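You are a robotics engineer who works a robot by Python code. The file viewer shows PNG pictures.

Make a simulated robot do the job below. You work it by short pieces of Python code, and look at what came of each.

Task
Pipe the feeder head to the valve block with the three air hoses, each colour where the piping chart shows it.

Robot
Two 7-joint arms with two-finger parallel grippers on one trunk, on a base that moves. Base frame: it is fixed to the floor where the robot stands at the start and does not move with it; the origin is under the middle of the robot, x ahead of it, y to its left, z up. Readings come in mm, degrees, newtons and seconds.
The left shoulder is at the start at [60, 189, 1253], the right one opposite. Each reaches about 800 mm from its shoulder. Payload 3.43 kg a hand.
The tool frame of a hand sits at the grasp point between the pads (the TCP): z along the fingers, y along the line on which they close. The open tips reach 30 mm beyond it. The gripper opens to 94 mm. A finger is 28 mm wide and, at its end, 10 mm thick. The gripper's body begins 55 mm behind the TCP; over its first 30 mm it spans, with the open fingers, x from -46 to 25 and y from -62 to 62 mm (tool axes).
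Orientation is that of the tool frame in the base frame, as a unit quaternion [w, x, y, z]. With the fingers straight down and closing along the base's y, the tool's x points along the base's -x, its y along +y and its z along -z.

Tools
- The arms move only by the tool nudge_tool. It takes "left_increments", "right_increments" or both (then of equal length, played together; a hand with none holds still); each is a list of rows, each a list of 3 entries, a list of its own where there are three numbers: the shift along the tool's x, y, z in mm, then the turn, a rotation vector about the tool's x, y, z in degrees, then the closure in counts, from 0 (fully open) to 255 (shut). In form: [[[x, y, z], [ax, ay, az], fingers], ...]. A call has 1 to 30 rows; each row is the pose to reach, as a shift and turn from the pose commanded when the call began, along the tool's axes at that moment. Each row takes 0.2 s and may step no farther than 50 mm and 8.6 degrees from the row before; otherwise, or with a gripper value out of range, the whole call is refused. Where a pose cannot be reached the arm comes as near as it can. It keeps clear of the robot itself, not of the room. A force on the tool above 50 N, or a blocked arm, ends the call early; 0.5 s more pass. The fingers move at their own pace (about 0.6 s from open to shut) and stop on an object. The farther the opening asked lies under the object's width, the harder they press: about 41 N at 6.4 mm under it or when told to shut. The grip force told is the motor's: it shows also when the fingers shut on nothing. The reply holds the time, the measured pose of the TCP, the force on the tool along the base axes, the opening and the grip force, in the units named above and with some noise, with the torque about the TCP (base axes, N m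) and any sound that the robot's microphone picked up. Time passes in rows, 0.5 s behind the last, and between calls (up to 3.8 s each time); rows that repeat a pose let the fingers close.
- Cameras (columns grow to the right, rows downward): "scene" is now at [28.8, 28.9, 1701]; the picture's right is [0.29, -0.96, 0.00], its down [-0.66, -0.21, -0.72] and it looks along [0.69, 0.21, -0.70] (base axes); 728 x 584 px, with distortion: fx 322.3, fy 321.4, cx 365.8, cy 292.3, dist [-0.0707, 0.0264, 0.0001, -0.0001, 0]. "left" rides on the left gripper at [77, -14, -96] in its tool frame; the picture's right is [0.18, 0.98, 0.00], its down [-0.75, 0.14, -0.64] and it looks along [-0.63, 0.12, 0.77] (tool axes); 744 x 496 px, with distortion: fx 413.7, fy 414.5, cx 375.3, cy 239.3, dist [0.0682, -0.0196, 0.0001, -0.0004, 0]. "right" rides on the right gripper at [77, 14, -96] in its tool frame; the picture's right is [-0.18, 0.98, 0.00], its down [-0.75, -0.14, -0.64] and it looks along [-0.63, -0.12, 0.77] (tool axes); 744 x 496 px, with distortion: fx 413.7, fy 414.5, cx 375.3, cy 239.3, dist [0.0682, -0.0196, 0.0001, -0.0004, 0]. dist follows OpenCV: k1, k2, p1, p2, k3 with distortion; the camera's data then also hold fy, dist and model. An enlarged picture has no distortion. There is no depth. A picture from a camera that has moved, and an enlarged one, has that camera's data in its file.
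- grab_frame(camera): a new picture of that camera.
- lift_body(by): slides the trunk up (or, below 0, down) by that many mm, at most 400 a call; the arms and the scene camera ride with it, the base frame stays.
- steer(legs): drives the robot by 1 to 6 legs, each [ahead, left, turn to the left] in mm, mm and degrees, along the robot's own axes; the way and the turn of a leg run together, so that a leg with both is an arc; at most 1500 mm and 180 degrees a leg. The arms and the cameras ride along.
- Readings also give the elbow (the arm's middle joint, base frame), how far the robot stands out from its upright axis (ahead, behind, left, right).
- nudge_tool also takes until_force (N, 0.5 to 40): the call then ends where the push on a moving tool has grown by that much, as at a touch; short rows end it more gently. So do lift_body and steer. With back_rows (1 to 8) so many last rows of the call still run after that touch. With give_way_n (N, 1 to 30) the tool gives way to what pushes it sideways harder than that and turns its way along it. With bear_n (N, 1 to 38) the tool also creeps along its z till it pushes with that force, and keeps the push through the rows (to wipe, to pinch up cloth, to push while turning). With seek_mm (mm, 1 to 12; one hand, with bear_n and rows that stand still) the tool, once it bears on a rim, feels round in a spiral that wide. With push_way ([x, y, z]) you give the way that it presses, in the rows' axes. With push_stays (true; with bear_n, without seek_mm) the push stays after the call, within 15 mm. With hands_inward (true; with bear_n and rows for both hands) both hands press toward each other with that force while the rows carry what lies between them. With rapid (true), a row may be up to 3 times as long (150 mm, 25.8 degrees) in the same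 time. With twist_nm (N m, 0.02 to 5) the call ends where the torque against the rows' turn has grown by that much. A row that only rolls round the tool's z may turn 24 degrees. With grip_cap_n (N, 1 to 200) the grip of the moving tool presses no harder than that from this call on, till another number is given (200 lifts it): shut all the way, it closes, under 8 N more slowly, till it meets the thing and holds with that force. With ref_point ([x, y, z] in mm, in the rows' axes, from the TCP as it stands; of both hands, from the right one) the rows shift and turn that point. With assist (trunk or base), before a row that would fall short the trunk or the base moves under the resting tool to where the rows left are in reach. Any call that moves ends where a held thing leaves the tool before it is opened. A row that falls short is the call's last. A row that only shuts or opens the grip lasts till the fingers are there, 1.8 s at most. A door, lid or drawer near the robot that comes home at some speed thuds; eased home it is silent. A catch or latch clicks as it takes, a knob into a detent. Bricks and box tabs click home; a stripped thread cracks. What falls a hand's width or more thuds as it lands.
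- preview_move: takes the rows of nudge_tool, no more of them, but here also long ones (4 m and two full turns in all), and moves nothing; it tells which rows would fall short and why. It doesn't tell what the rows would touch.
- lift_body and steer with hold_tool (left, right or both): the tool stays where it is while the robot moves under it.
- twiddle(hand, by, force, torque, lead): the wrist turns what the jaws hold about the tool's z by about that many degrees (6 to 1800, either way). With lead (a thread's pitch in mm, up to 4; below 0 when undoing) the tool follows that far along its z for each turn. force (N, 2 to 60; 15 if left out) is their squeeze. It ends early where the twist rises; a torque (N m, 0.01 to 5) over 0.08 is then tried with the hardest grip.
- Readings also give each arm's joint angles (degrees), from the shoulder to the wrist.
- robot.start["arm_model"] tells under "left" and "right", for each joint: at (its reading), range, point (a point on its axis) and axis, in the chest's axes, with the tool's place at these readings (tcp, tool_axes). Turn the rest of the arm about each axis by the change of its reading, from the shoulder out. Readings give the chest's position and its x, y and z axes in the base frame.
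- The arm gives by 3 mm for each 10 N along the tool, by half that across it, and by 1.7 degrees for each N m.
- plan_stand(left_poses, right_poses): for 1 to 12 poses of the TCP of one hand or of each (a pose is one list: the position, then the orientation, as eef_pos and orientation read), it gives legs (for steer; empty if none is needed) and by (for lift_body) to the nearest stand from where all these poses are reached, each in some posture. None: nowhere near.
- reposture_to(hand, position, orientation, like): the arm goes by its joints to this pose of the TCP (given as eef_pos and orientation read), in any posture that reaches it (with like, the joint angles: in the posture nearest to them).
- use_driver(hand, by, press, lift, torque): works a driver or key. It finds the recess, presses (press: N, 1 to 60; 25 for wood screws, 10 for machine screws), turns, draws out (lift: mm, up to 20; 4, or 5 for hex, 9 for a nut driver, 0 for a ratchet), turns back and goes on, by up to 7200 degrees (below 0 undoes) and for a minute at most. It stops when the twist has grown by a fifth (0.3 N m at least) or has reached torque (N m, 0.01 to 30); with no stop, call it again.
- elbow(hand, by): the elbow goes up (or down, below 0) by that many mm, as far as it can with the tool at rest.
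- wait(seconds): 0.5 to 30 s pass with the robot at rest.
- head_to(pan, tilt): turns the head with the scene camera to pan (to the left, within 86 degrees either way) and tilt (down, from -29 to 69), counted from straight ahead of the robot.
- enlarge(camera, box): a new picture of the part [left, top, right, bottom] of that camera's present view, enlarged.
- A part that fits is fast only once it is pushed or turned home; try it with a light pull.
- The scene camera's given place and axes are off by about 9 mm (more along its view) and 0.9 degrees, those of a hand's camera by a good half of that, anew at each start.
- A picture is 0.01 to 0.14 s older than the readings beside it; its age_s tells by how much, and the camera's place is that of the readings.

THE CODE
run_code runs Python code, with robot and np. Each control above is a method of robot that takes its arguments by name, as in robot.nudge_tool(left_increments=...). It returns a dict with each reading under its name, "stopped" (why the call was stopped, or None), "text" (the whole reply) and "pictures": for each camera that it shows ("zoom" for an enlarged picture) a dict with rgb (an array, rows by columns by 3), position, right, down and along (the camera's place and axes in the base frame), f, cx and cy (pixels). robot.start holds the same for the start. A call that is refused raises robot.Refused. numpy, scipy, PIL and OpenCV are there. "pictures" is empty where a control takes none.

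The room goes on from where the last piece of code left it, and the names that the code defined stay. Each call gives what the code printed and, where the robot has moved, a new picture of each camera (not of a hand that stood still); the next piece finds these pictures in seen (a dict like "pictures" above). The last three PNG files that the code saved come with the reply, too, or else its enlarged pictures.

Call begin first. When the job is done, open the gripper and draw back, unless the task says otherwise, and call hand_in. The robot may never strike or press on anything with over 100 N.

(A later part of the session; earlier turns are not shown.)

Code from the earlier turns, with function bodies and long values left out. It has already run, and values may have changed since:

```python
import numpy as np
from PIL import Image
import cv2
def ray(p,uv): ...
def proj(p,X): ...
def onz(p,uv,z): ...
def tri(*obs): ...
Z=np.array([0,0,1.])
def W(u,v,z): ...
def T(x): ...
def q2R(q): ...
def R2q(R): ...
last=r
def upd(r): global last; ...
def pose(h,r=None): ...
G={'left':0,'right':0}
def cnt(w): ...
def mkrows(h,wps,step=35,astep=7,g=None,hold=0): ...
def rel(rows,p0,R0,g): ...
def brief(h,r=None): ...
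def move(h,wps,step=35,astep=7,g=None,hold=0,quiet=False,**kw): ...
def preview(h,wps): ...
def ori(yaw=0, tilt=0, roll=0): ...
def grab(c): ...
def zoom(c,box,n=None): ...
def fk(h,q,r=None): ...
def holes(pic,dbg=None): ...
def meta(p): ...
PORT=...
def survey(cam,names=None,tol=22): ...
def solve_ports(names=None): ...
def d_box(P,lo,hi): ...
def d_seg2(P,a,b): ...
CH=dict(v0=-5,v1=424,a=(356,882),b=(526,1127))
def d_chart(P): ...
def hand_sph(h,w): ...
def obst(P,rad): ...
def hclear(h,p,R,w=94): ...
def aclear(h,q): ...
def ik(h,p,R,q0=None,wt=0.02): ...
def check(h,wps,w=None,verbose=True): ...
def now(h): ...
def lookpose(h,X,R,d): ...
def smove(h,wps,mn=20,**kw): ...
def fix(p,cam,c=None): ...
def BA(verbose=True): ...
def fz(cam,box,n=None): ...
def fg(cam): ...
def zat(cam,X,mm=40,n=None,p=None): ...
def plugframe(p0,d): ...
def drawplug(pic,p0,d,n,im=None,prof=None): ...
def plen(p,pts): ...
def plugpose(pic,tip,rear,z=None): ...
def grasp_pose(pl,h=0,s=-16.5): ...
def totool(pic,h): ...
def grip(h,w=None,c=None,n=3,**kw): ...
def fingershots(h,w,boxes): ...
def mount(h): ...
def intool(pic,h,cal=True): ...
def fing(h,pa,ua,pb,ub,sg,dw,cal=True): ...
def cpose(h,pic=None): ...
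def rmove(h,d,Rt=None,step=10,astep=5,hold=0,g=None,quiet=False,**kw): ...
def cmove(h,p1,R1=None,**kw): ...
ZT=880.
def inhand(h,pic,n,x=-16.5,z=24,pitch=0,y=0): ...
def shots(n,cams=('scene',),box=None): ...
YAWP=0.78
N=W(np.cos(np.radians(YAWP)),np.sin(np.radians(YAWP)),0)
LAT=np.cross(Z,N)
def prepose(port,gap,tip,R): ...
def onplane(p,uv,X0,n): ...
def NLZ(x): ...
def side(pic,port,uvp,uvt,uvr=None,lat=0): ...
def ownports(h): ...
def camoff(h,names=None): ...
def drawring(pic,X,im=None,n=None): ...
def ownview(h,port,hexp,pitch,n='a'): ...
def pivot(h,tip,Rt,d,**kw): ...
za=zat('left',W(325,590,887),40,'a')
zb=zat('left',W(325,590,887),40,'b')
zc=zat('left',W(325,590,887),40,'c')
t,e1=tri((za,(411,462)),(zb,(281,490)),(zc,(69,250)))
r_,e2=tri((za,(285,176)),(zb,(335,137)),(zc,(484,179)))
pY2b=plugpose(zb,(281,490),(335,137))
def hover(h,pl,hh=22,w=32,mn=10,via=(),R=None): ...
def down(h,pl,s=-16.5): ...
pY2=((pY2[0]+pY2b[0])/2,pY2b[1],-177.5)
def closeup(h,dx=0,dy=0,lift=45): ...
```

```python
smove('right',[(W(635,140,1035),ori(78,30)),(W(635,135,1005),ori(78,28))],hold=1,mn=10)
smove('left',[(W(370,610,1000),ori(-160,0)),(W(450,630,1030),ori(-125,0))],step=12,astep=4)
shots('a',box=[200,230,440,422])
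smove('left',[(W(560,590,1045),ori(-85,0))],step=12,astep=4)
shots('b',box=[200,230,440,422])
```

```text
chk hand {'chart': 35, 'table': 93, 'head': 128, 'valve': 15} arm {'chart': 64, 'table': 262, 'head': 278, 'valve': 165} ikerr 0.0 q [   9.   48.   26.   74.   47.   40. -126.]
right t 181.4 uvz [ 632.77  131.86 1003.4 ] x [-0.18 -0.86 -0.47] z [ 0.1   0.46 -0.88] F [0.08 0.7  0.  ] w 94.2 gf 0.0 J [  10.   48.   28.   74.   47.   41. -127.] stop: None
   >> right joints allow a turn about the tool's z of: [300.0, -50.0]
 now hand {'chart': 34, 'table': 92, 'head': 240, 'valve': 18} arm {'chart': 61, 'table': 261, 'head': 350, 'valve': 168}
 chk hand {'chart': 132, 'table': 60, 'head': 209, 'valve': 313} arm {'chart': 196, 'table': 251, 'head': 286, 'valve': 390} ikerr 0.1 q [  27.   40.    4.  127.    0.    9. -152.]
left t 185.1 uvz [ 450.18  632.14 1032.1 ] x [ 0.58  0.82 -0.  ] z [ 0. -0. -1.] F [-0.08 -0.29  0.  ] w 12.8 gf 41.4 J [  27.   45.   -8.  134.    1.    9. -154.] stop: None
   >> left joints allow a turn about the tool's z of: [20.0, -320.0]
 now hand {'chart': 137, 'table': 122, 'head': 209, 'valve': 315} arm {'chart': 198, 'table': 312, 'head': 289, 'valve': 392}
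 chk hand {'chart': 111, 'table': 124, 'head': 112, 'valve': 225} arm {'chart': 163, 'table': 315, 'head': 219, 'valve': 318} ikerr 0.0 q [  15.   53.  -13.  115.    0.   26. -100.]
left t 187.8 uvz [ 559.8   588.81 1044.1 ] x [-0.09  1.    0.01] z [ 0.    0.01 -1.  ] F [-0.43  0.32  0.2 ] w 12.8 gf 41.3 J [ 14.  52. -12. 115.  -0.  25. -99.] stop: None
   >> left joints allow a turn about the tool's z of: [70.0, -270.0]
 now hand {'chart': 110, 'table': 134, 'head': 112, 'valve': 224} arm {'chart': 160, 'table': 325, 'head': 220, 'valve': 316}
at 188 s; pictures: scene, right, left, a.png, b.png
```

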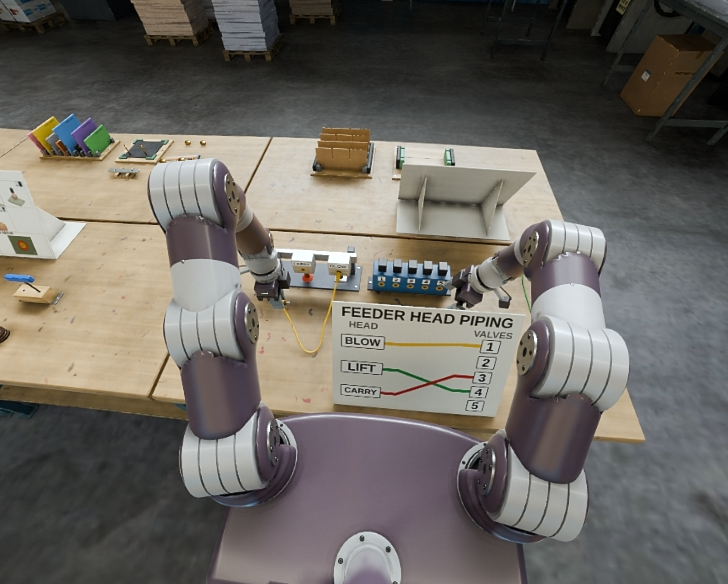

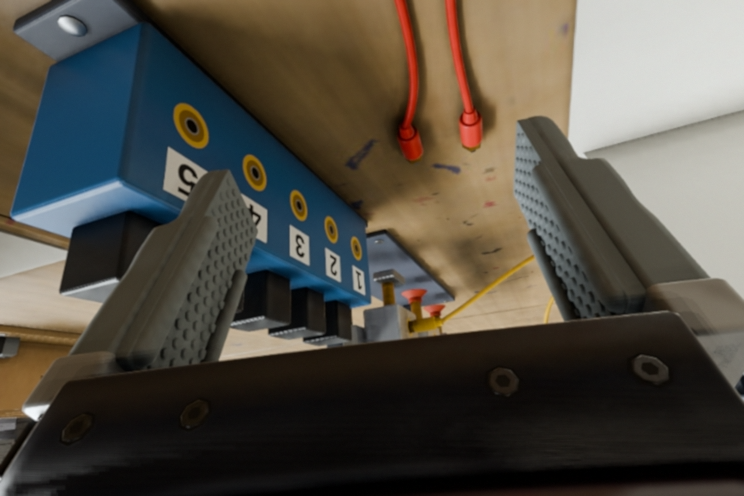

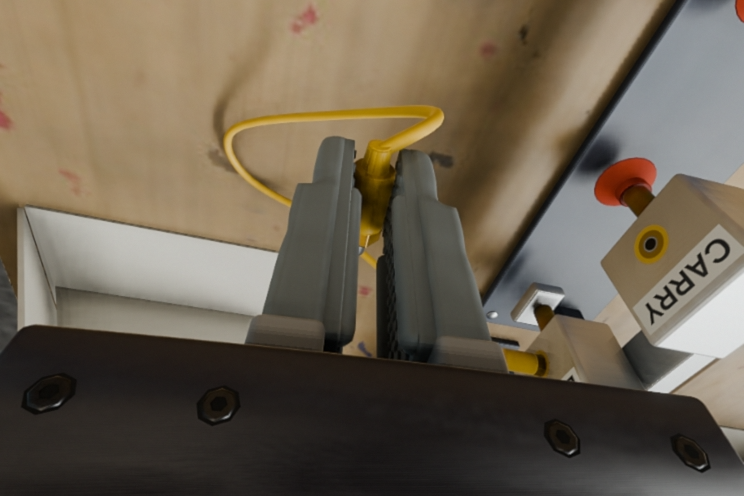

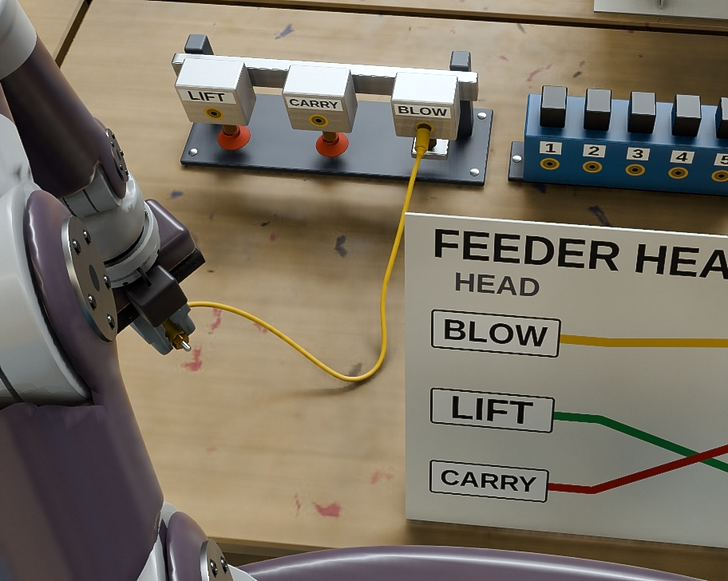

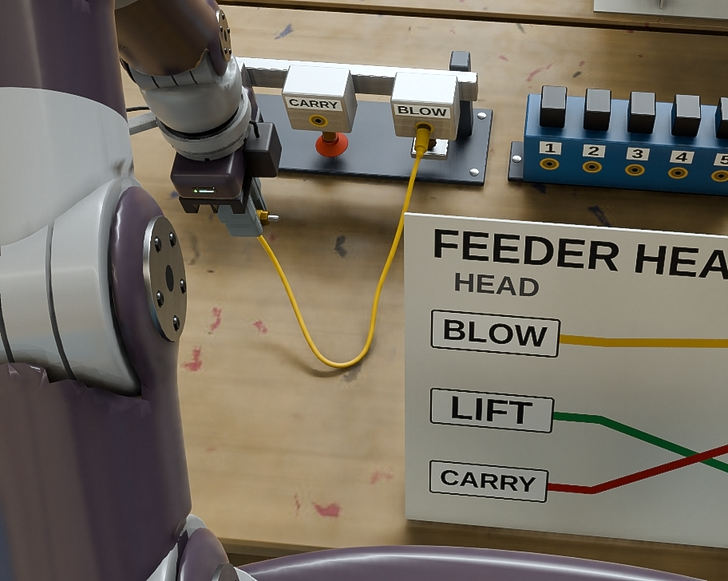

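```python
CH.update(v0=-8,v1=426,a=(349,878),b=(522,1128))
smove('left',[(W(620,460,1060),ori(-65,0)),(W(640,350,1040),ori(-25,2))],step=12,astep=4,mn=15)
shots('a',box=[200,230,440,422])
tipL=[-27,0.2,25]
pp=prepose('1',25,tipL,ori(YAWP,4))
smove('left',[(pp[0]+Z*50-N*8,pp[1]),(pp[0]+Z*1,pp[1])],step=10,astep=4,hold=2,mn=2)
zr=zat('right',PORT['1']-N*32,50,'b')
```

```text
chk hand {'chart': 11, 'table': 129, 'head': 62, 'valve': 55} arm {'chart': 117, 'table': 320, 'head': 182, 'valve': 208} ikerr 0.0 q [-16.  64. -16.  92.   1.  37.  -9.]
SKIP 11.065051468575355 0.003220404405388361
 chk hand {'chart': -5, 'table': 36, 'head': 8, 'valve': 6} arm {'chart': 62, 'table': 227, 'head': 101, 'valve': 115} ikerr 0.0 q [-19.  80. -15.  78.  -2.  33.  21.]
SKIP -5.262778792653727 0.004958631033369879
at 188 s; pictures: a.png, b.png
```

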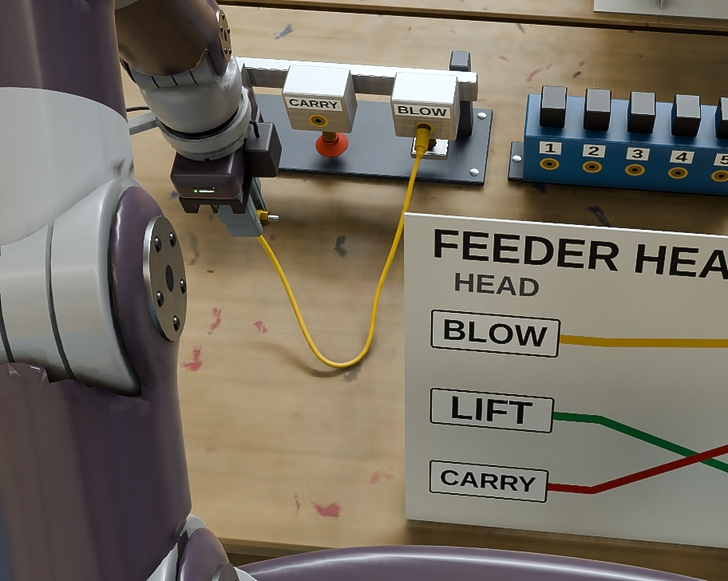

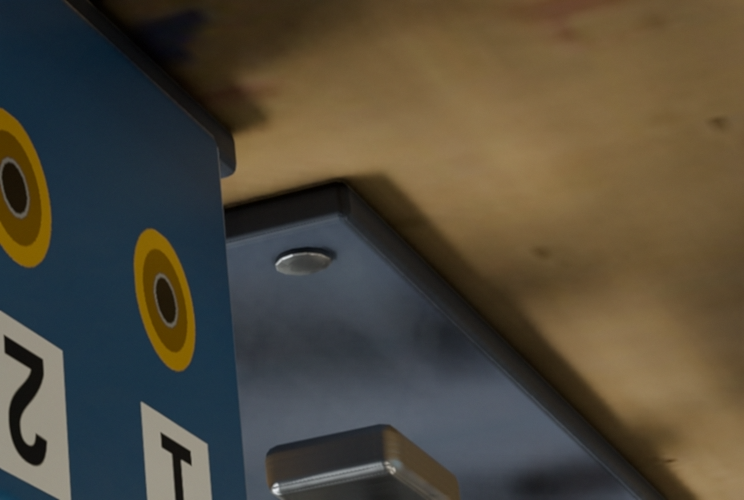

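```python
def obst(P,rad):
    hd=np.minimum(np.minimum(d_box(P,(713,422,945),(775,712,1015)),d_box(P,(755,385,880),(810,740,1045))),d_box(P,(690,375,880),(830,745,888)))
    vl=np.minimum(d_box(P,(717,112,880),(785,360,968)),d_box(P,(731,130,880),(775,342,998)))
    return dict(chart=(d_chart(P)-rad).min(),table=(d_box(P,(314,-374,840),(1600,3000,ZT))-rad).min(),head=(hd-rad).min(),valve=(vl-rad).min())
r=smove('left',[(W(630,550,1060),ori(-80,0)),(W(640,450,1060),ori(-65,0)),(W(645,350,1040),ori(-25,2))],step=12,astep=4,mn=18)
shots('a',box=[200,230,440,422])
if r is not None:
    smove('left',[(pp[0]+Z*50-N*8,pp[1]),(pp[0]+Z*1,pp[1])],step=10,astep=4,hold=2,mn=8)
zr=zat('right',PORT['1']-N*32,50,'b')
```

```text
chk hand {'chart': 15, 'table': 129, 'head': 59, 'valve': 72} arm {'chart': 121, 'table': 320, 'head': 189, 'valve': 219} ikerr 0.0 q [-16.  65. -16.  91.   1.  38.  -9.]
SKIP 15.870908041090416 0.003005207689688558
at 188 s; pictures: a.png, b.png
```

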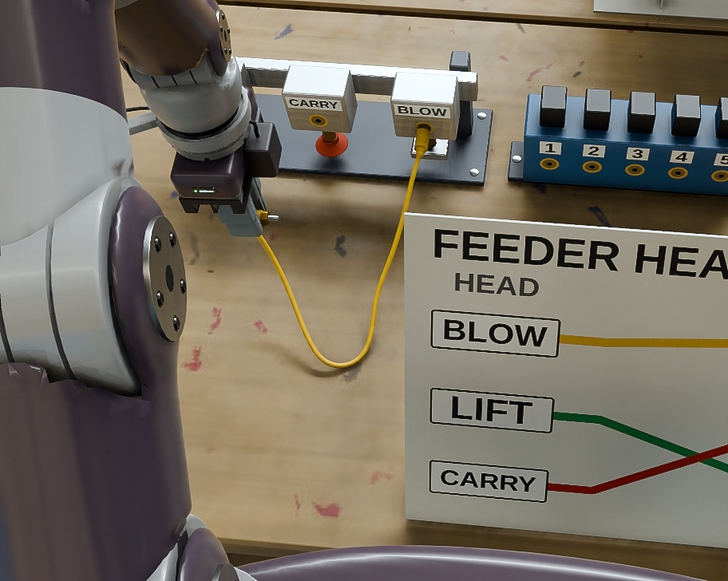

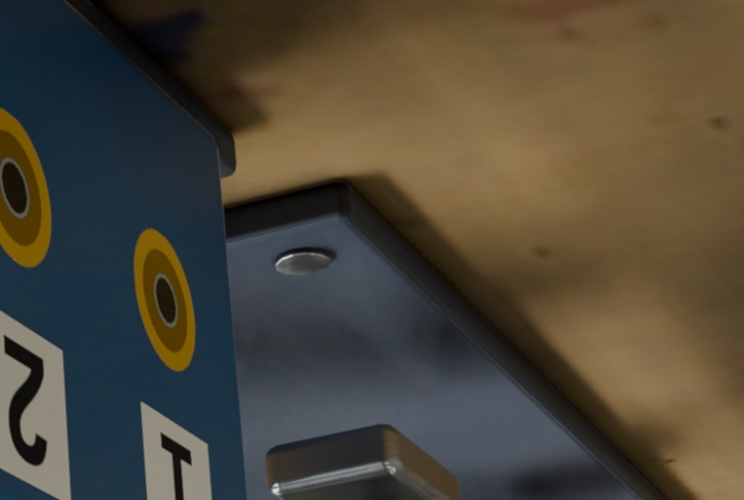

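```python
r=smove('left',[(W(630,550,1060),ori(-80,0)),(W(645,450,1060),ori(-68,0)),(W(660,345,1040),ori(-28,1))],step=12,astep=4,mn=18)
shots('a',box=[200,230,440,422])
if r is not None:
    smove('left',[(pp[0]+Z*55,pp[1]),(pp[0]+Z*1,pp[1])],step=10,astep=4,hold=2,mn=8)
zr=zat('right',PORT['1']-N*32,50,'b')
```

```text
chk hand {'chart': 33, 'table': 129, 'head': 51, 'valve': 57} arm {'chart': 130, 'table': 320, 'head': 182, 'valve': 213} ikerr 0.0 q [-16.  68. -17.  84.   0.  43. -12.]
left t 194.7 uvz [ 660.42  346.31 1038.8 ] x [-0.88  0.47 -0.02] z [ 0.01 -0.01 -1.  ] F [0.53 0.07 0.1 ] w 12.8 gf 40.7 J [-16.  66. -14.  83.   1.  43. -13.] stop: None
   >> left joints allow a turn about the tool's z of: [160.0, -180.0]
 now hand {'chart': 34, 'table': 128, 'head': 60, 'valve': 54} arm {'chart': 130, 'table': 321, 'head': 182, 'valve': 214}
 chk hand {'chart': 27, 'table': 36, 'head': 36, 'valve': 27} arm {'chart': 62, 'table': 227, 'head': 117, 'valve': 130} ikerr 0.0 q [-19.  78. -11.  76.  -2.  33.  21.]
left t 198.1 uvz [664.57 326.94 947.  ] x [-1.   -0.01 -0.07] z [ 0.07  0.01 -1.  ] F [ 0.73  0.02 -0.4 ] w 12.9 gf 40.8 J [-19.  77. -10.  75.  -3.  34.  22.] stop: None
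   >> left joints allow a turn about the tool's z of: [190.0, -150.0]
 now hand {'chart': 28, 'table': 36, 'head': 35, 'valve': 26} arm {'chart': 63, 'table': 229, 'head': 119, 'valve': 132}
at 198 s; pictures: scene, left, a.png, b.png
```

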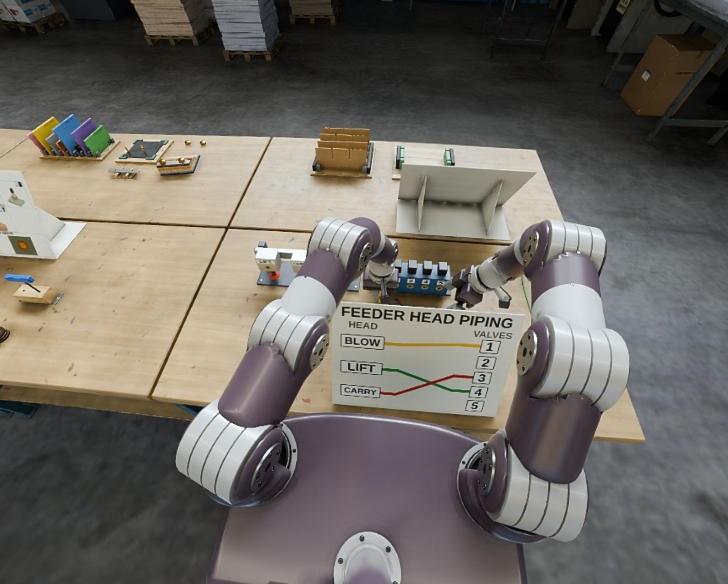

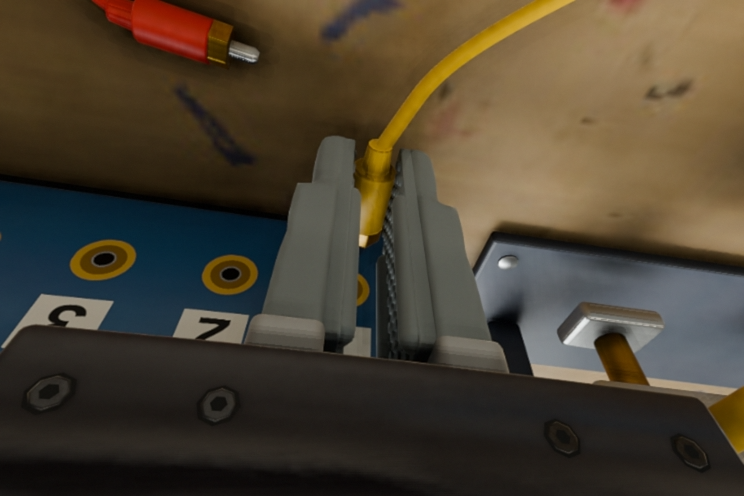

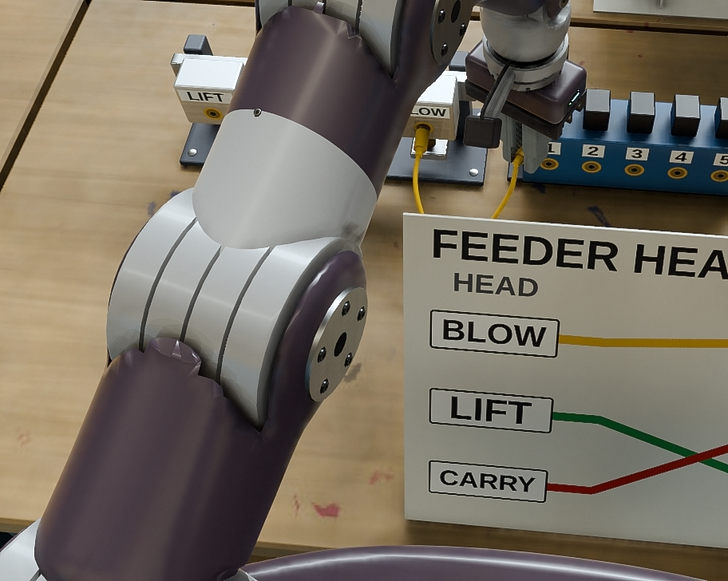

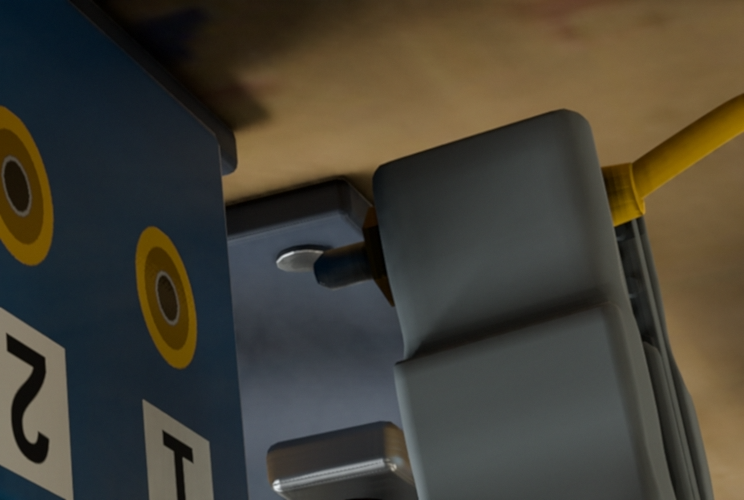

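```python
e2=ownview('left','1',[-17.6,0.2,24.5],-3)
e=side(zr,'1',(167,297),(315,271),(637,189),lat=e2@LAT)
```

```text
left {'2': (np.float64(5.9), np.float64(22.4)), '3': (np.float64(7.2), np.float64(24.9))}
  cam offset [ 0.28  0.53 -0.13] res [ 0.01 -0.09  0.01  0.1 ]
own cam: tip-port [-22.9    1.56   2.03] dir deg [-0.08  0.85]
port seen-model [-1.12  0.   -0.74] tip-port [-21.51   1.56   0.57]
len 45.7 pitch(up+) 1.3
at 198 s; pictures: a.png
```

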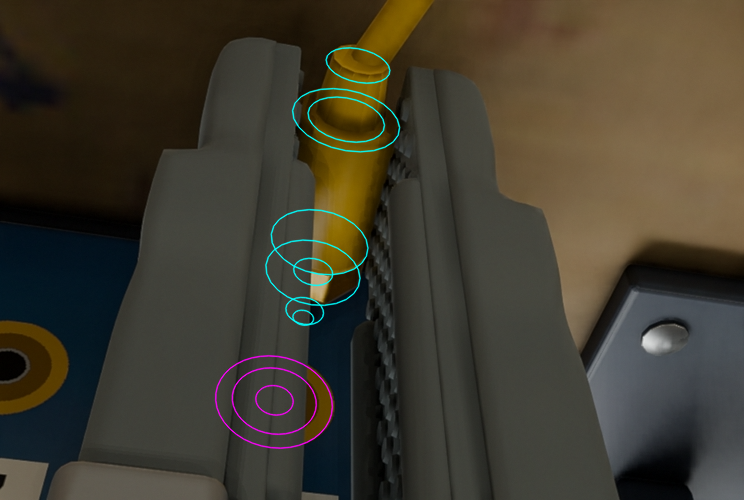

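```python
pivot('left',tipL,ori(YAWP,3),N*14.5-Z*0.6-LAT*1.5,step=5,astep=2,hold=3);now('left')
e2=ownview('left','1',[-18,0.3,25.3],-2.7)
zr=zat('right',PORT['1']-N*25,42,'b')
```

```text
left t 199.4 uvz [679.89 326.25 948.4 ] x [-1.   -0.02 -0.05] z [ 0.05 -0.   -1.  ] F [ 0.66  0.55 -0.5 ] w 12.8 gf 41.0 J [-18.  80. -11.  69.  -1.  38.  20.] stop: None
   >> left joints allow a turn about the tool's z of: [190.0, -150.0]
 now hand {'chart': 45, 'table': 37, 'head': 31, 'valve': 13} arm {'chart': 68, 'table': 230, 'head': 109, 'valve': 125}
left {'2': (np.float64(5.7), np.float64(22.5)), '3': (np.float64(7.4), np.float64(25.2))}
  cam offset [ 0.57  0.39 -0.74] res [-0.07 -0.04  0.07  0.04]
own cam: tip-port [-9.83  0.08  0.9 ] dir deg [0.55 0.4 ]
at 199 s; pictures: scene, left, a.png, b.png
```

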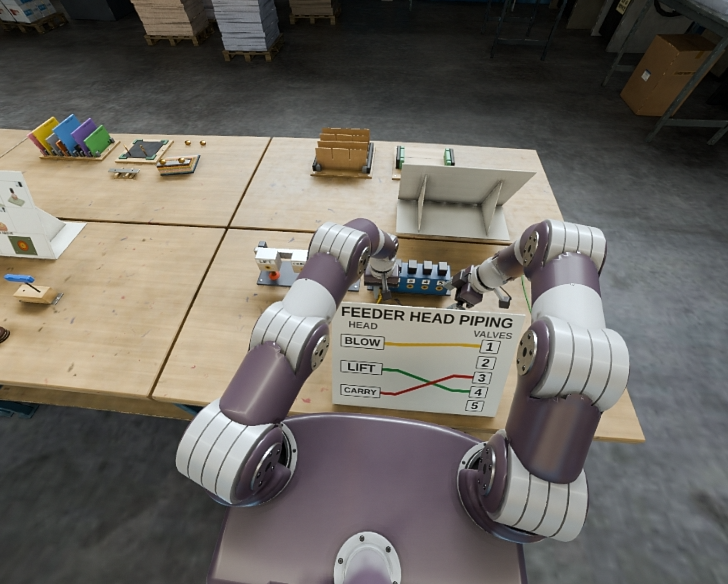

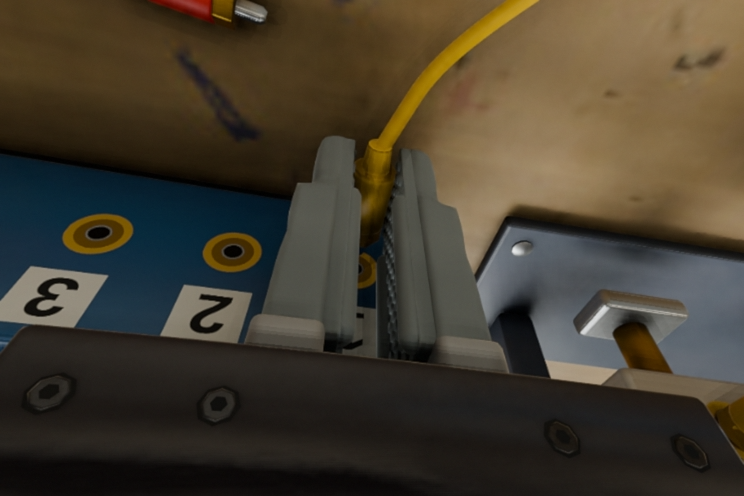

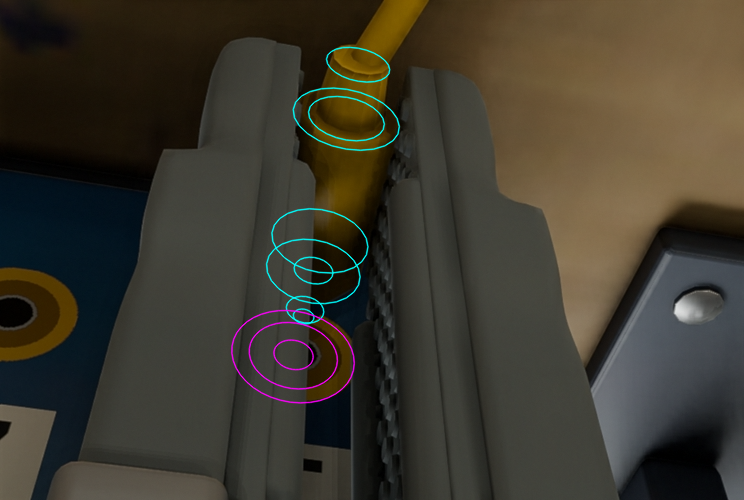

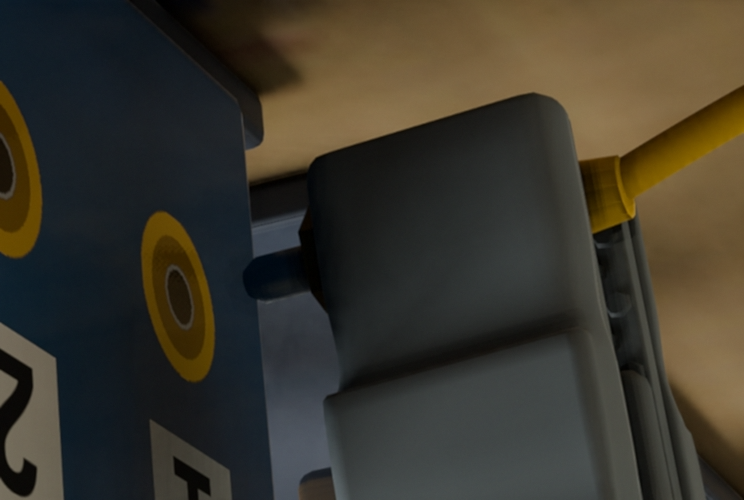

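```python
e=side(zr,'1',(179,296),(245,280),(626,186),lat=e2@LAT)
def enter(h,gap,dl=0,dz=0):
    u0=pose(h)[0]@N
    rmove(h,N*(gap-3.5)+Z*dz+LAT*dl,step=2,hold=1,quiet=True)
    rmove(h,N*13,step=0.8,until_force=5)
    dep=pose(h)[0]@N-u0-gap;print('depth about %.1f'%dep);return dep
dep=enter('left',-e@N,-e2@LAT-0.2,-e[2]*0.8)
zr=zat('right',PORT['1']-N*25,42,'b')
```

```text
port seen-model [-1.04 -0.   -0.75] tip-port [-8.29  0.08 -0.1 ]
len 45.7 pitch(up+) 0.7
left t 203.4 uvz [690.77 324.77 947.9 ] x [-1.   -0.02 -0.04] z [ 0.04  0.   -1.  ] F [-0.51  0.03 -0.1 ] w 12.8 gf 41.0 J [-18.  83. -12.  64.  -1.  42.  20.] stop: stopped in row 12 (left hand): the force on the tool changed by as much as was asked; the commanded pose now lies on the row's line, as far along as the tool got
   >> left joints allow a turn about the tool's z of: [190.0, -150.0]
   >> stopped in row 12 (left hand): the force on the tool changed by as much as was asked; the commanded pose now lies on the row's line, as far along as the tool got
depth about 2.6
at 203 s; pictures: scene, left, b.png
```

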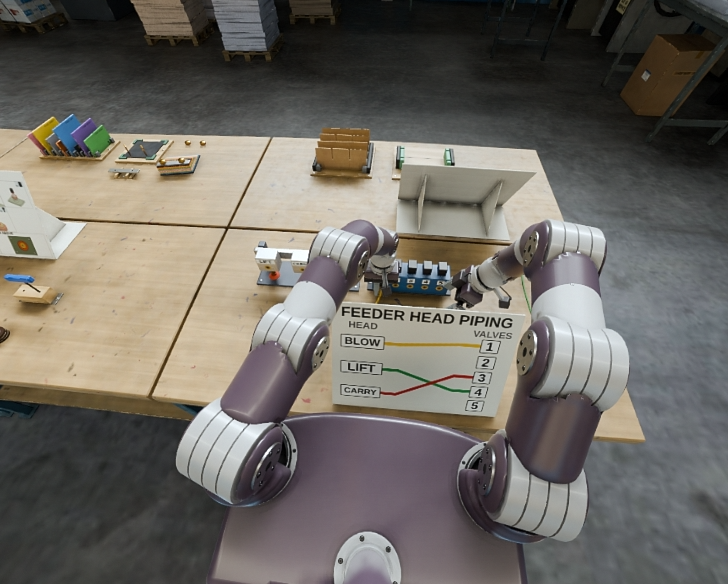

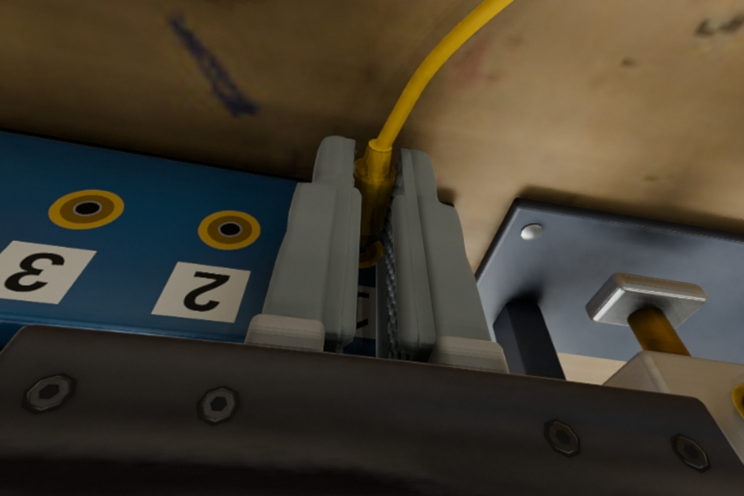

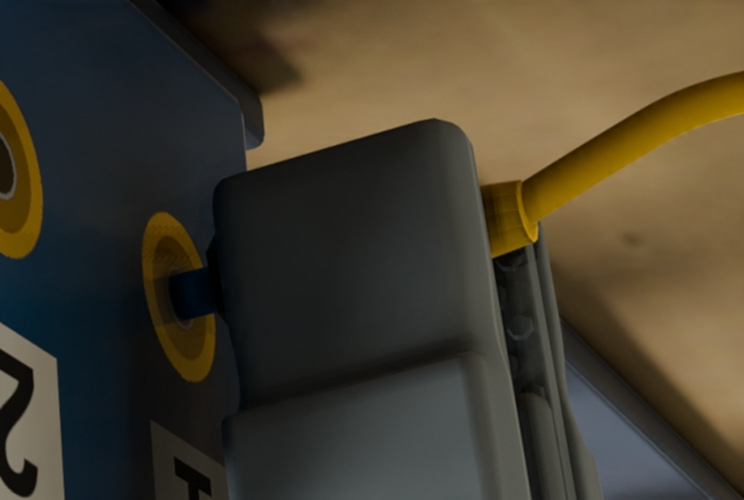

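```python
def home(h,d=10):
    r=rmove(h,N*d,step=0.7,until_force=22);return 'snap' in r['text']
def tug(h):
    F=last[h+'_force']@N if isinstance(last[h+'_force'],np.ndarray) else np.array(last[h+'_force'])@N
    if F<-3: rmove(h,-N*min(3.5,-F*0.35),step=0.7,hold=2,quiet=True)
    r=rmove(h,-N*5,step=0.5,until_force=4);return r['stopped'] is not None
s=home('left');print('snap',s)
zr=zat('right',PORT['1']-N*25,42,'b')
if s: print('held',tug('left'))
```

```text
left t 206.7 uvz [696.45 325.15 948.4 ] x [-1.   -0.02 -0.04] z [ 0.04  0.   -1.  ] F [-9.5   0.82  1.4 ] w 12.8 gf 41.1 J [-18.  86. -13.  60.  -1.  45.  20.] stop: None
   >> left joints allow a turn about the tool's z of: [190.0, -150.0]
   >> heard: snap
snap True
left t 209.8 uvz [696.13 325.12 948.1 ] x [-1.   -0.02 -0.05] z [ 0.05  0.   -1.  ] F [1.48 2.92 0.8 ] w 12.8 gf 40.9 J [-18.  84. -12.  62.  -2.  43.  20.] stop: stopped in row 6 (left hand): the force on the tool changed by as much as was asked; the commanded pose now lies on the row's line, as far along as the tool got
   >> left joints allow a turn about the tool's z of: [190.0, -150.0]
   >> stopped in row 6 (left hand): the force on the tool changed by as much as was asked; the commanded pose now lies on the row's line, as far along as the tool got
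held True
at 210 s; pictures: scene, left, b.png
```

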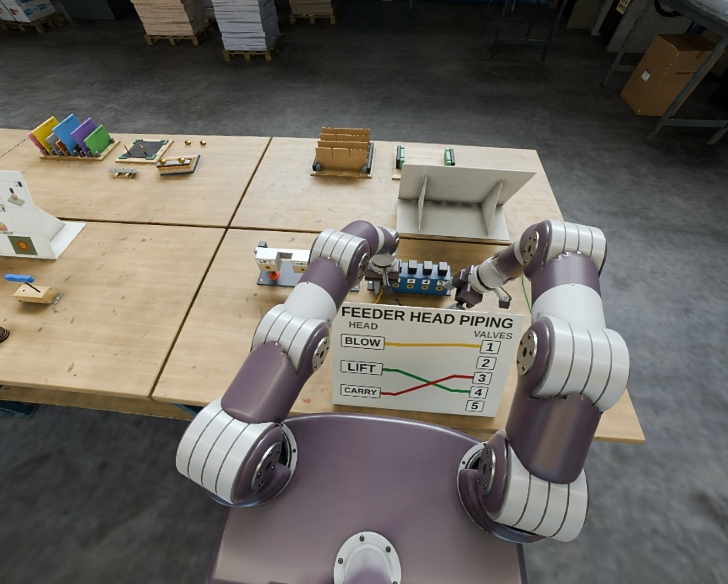

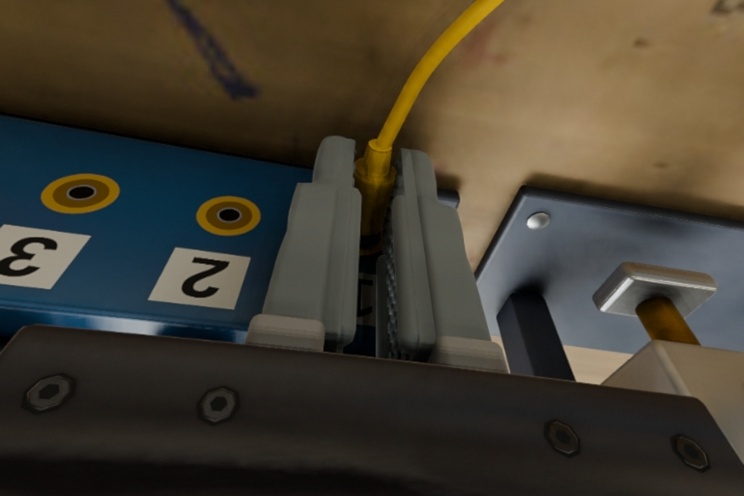

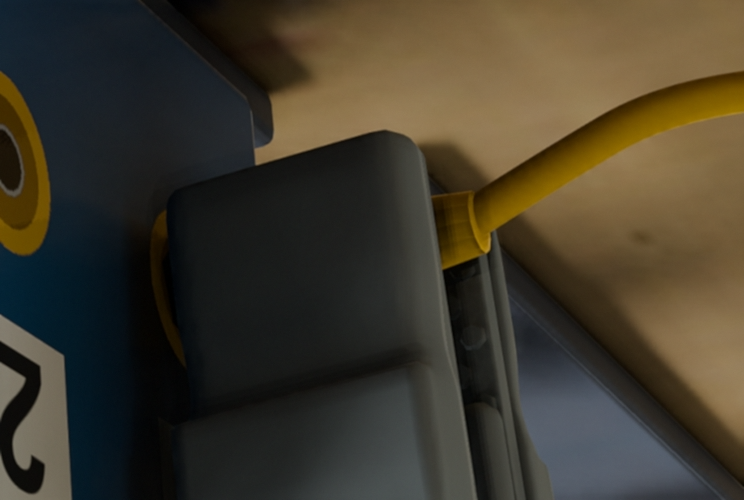

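```python
def release(h,w=30,up=60,back=22):
    grip(h,w=w,n=4)
    rmove(h,-N*5+Z*5,step=4,quiet=True)
    rmove(h,-N*back+Z*up,step=12,hold=1);now(h)
release('left')
zr=zat('right',PORT['1']-N*20,42,'a')
r=smove('left',[(W(665,350,1045),ori(-20,0)),(W(655,400,1060),ori(-65,5))],mn=15)
r=smove('left',[(W(635,430,1060),ori(-78,25))],mn=15,g=0)
r=smove('right',[(W(635,150,1040),ori(82,15)),(W(637,215,1030),ori(83,0))],mn=12,hold=2)
za=zat('right',W(623,260,887),55,'b')
```

```text
left t 213.3 uvz [ 669.83  324.53 1013.3 ] x [-1.   -0.01 -0.06] z [ 0.06  0.   -1.  ] F [-0.12 -0.07  0.5 ] w 29.8 gf 0.1 J [-19.  69. -10.  78.  -2.  40.  21.] stop: None
   >> left joints allow a turn about the tool's z of: [190.0, -150.0]
 now hand {'chart': 35, 'table': 102, 'head': 53, 'valve': 37} arm {'chart': 111, 'table': 295, 'head': 165, 'valve': 189}
 chk hand {'chart': 34, 'table': 113, 'head': 41, 'valve': 43} arm {'chart': 119, 'table': 304, 'head': 168, 'valve': 197} ikerr 0.0 q [ -8.  58.  -9.  90.   7.  39. -62.]
left t 215.9 uvz [ 654.39  401.72 1057.9 ] x [-0.42  0.9  -0.09] z [ 0.04 -0.08 -1.  ] F [-0.43  0.73 -0.1 ] w 29.8 gf 0.0 J [ -8.  57.  -7.  90.   7.  38. -62.] stop: None
   >> left joints allow a turn about the tool's z of: [110.0, -230.0]
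 now hand {'chart': 65, 'table': 147, 'head': 40, 'valve': 81} arm {'chart': 139, 'table': 338, 'head': 199, 'valve': 244}
 chk hand {'chart': 47, 'table': 147, 'head': 44, 'valve': 88} arm {'chart': 128, 'table': 321, 'head': 199, 'valve': 254} ikerr 0.0 q [   4.   52.   -2.   97.   44.   37. -118.]
left t 217.5 uvz [ 633.73  431.49 1063.  ] x [-0.19  0.89 -0.42] z [ 0.09 -0.41 -0.91] F [-1.02 -0.35  0.3 ] w 93.4 gf 0.1 J [   3.   52.   -2.   97.   44.   37. -117.] stop: None
   >> left joints allow a turn about the tool's z of: [50.0, -290.0]
 now hand {'chart': 45, 'table': 151, 'head': 30, 'valve': 98} arm {'chart': 131, 'table': 323, 'head': 201, 'valve': 279}
 chk hand {'chart': 39, 'table': 110, 'head': 150, 'valve': 36} arm {'chart': 85, 'table': 288, 'head': 236, 'valve': 205} ikerr 0.0 q [-13.  48.  19.  73.  -0.  40. -70.]
right t 219.1 uvz [ 637.64  214.81 1029.7 ] x [-0.12 -0.99  0.  ] z [ 0.01 -0.   -1.  ] F [-0.17  0.15  0.8 ] w 94.2 gf 0.1 J [-13.  48.  18.  74.  -0.  39. -70.] stop: None
   >> right joints allow a turn about the tool's z of: [240.0, -100.0]
 now hand {'chart': 49, 'table': 119, 'head': 150, 'valve': 36} arm {'chart': 112, 'table': 310, 'head': 237, 'valve': 211}
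at 219 s; pictures: scene, right, left, a.png, b.png
```

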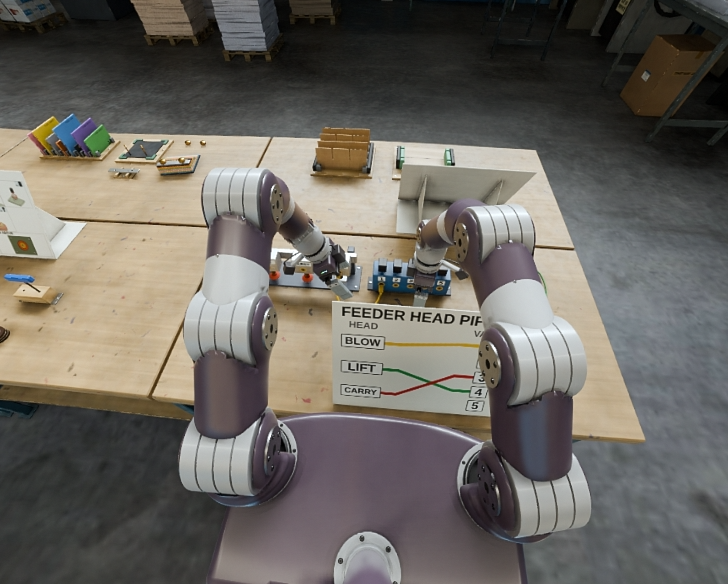

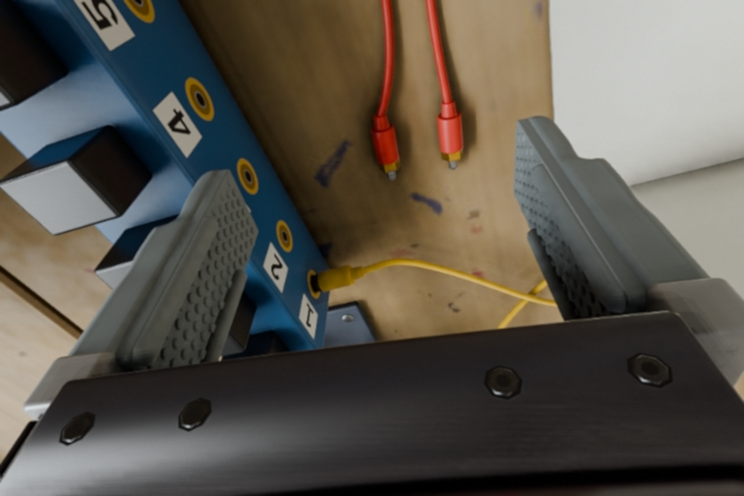

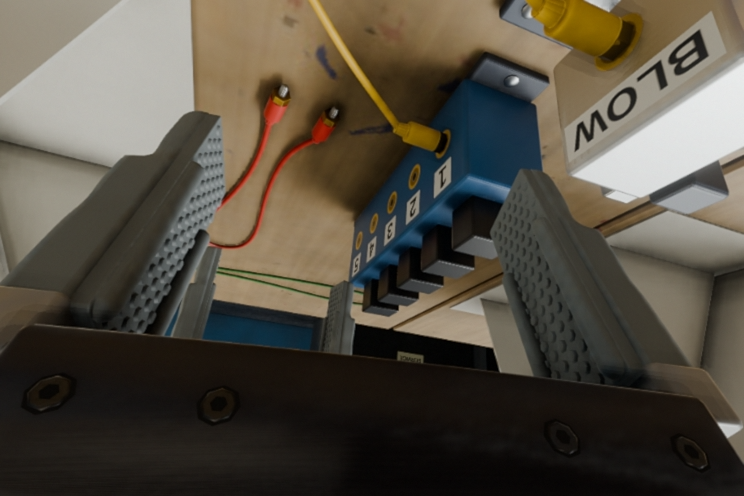

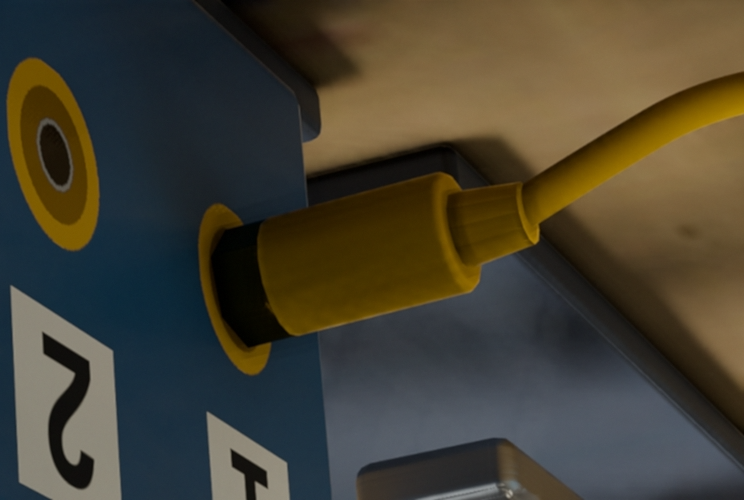

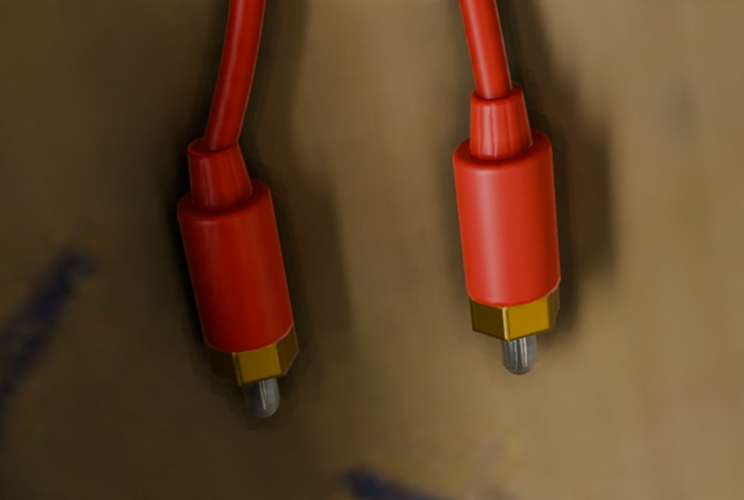

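```python
a=[zoom('right',b) for b in([130,145,310,265],[420,95,600,215])]
ims=[]
for z,pts in zip(a,([(14,-47.9,30.3),(-14,-47.9,30.3)],[(14,47.9,30.3),(-14,47.9,30.3)])):
    zt=intool(z,'right');im=z['rgb'].copy()
    for P in pts:
        uv=proj(zt,P);print(uv);cv2.drawMarker(im,tuple(int(t) for t in uv),(0,255,0),0,10)
    ims.append(im)
Image.fromarray(np.hstack(ims)).save('a.png');fa=a
pRF=plugpose(za,(264,410),(213,146));pRN=plugpose(za,(520,368),(496,94))
im=drawplug(za,*pRF[:2],None);drawplug(za,*pRN[:2],'b',im);
```

```text
[392.16 100.31]
[516.58 362.95]
[397.23 101.48]
[387.53 408.83]
hexface [644.95 272.29 887.  ] yaw 83.3 len 44.0
hexface [605.27 276.9  887.  ] yaw 83.6 len 44.0
at 219 s; pictures: a.png, b.png
```

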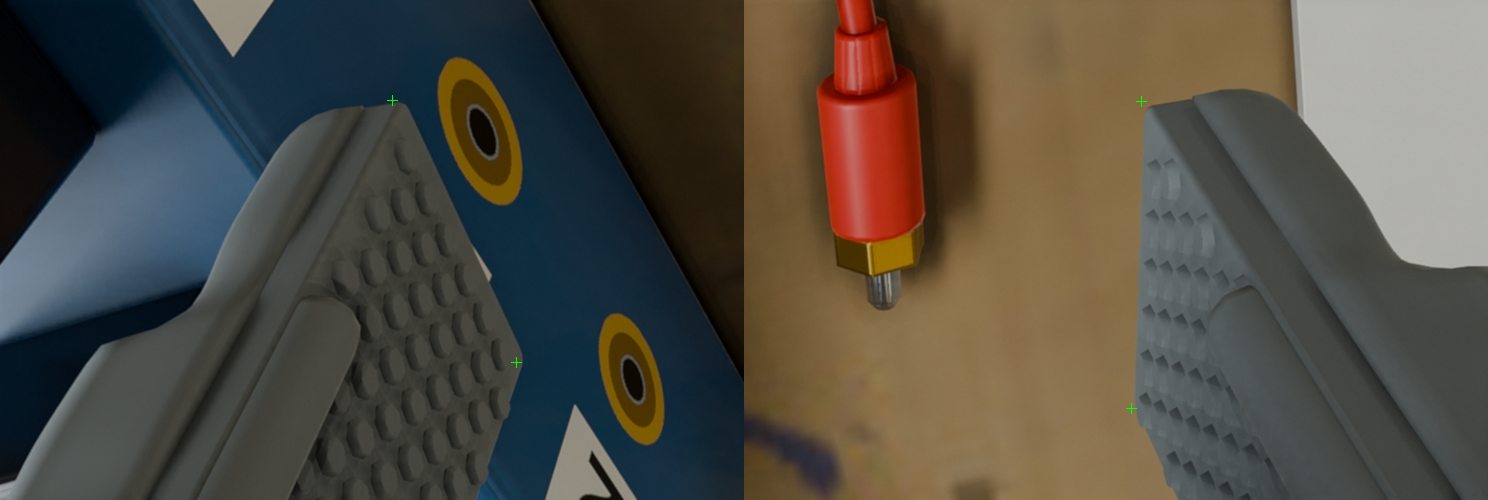

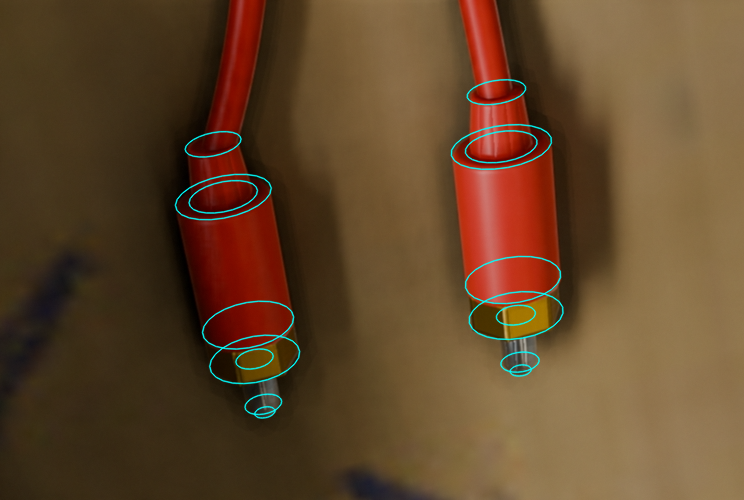

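```python
grip('right',w=29,n=3)
zh=hover('right',pRF,w=29,mn=5)
now('right')
if zh is not None:
    zt=down('right',pRF);now('right')
```

```text
chk hand {'chart': 51, 'table': 47, 'head': 102, 'valve': 29} arm {'chart': 64, 'table': 238, 'head': 163, 'valve': 142} ikerr 0.0 q [-17.  62.  17.  64.  -0.  37. -66.]
right t 221.5 uvz [642.28 257.62 958.5 ] x [-0.11 -0.99 -0.  ] z [-0.  0. -1.] F [-0.34  0.29  0.1 ] w 29.2 gf 0.1 J [-17.  61.  17.  64.   0.  37. -67.] stop: None
   >> right joints allow a turn about the tool's z of: [230.0, -100.0]
 now hand {'chart': 55, 'table': 48, 'head': 101, 'valve': 30} arm {'chart': 64, 'table': 239, 'head': 164, 'valve': 143}
 now hand {'chart': 58, 'table': 20, 'head': 101, 'valve': 17} arm {'chart': 48, 'table': 213, 'head': 151, 'valve': 120}
right t 226.5 uvz [645.58 255.62 909.4 ] x [-0.11 -0.99 -0.  ] z [-0.  0. -1.] F [0.73 0.43 0.2 ] w 29.2 gf 0.5 J [-17.  70.  17.  58.   0.  36. -67.] stop: stopped in row 11 (right hand): the force on the tool changed by as much as was asked; the commanded pose now lies on the row's line, as far along as the tool got
   >> right joints allow a turn about the tool's z of: [230.0, -100.0]
   >> stopped in row 11 (right hand): the force on the tool changed by as much as was asked; the commanded pose now lies on the row's line, as far along as the tool got
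 now hand {'chart': 58, 'table': 0, 'head': 101, 'valve': 5} arm {'chart': 34, 'table': 191, 'head': 141, 'valve': 102}
at 227 s; pictures: scene, right, a.png, b.png
```

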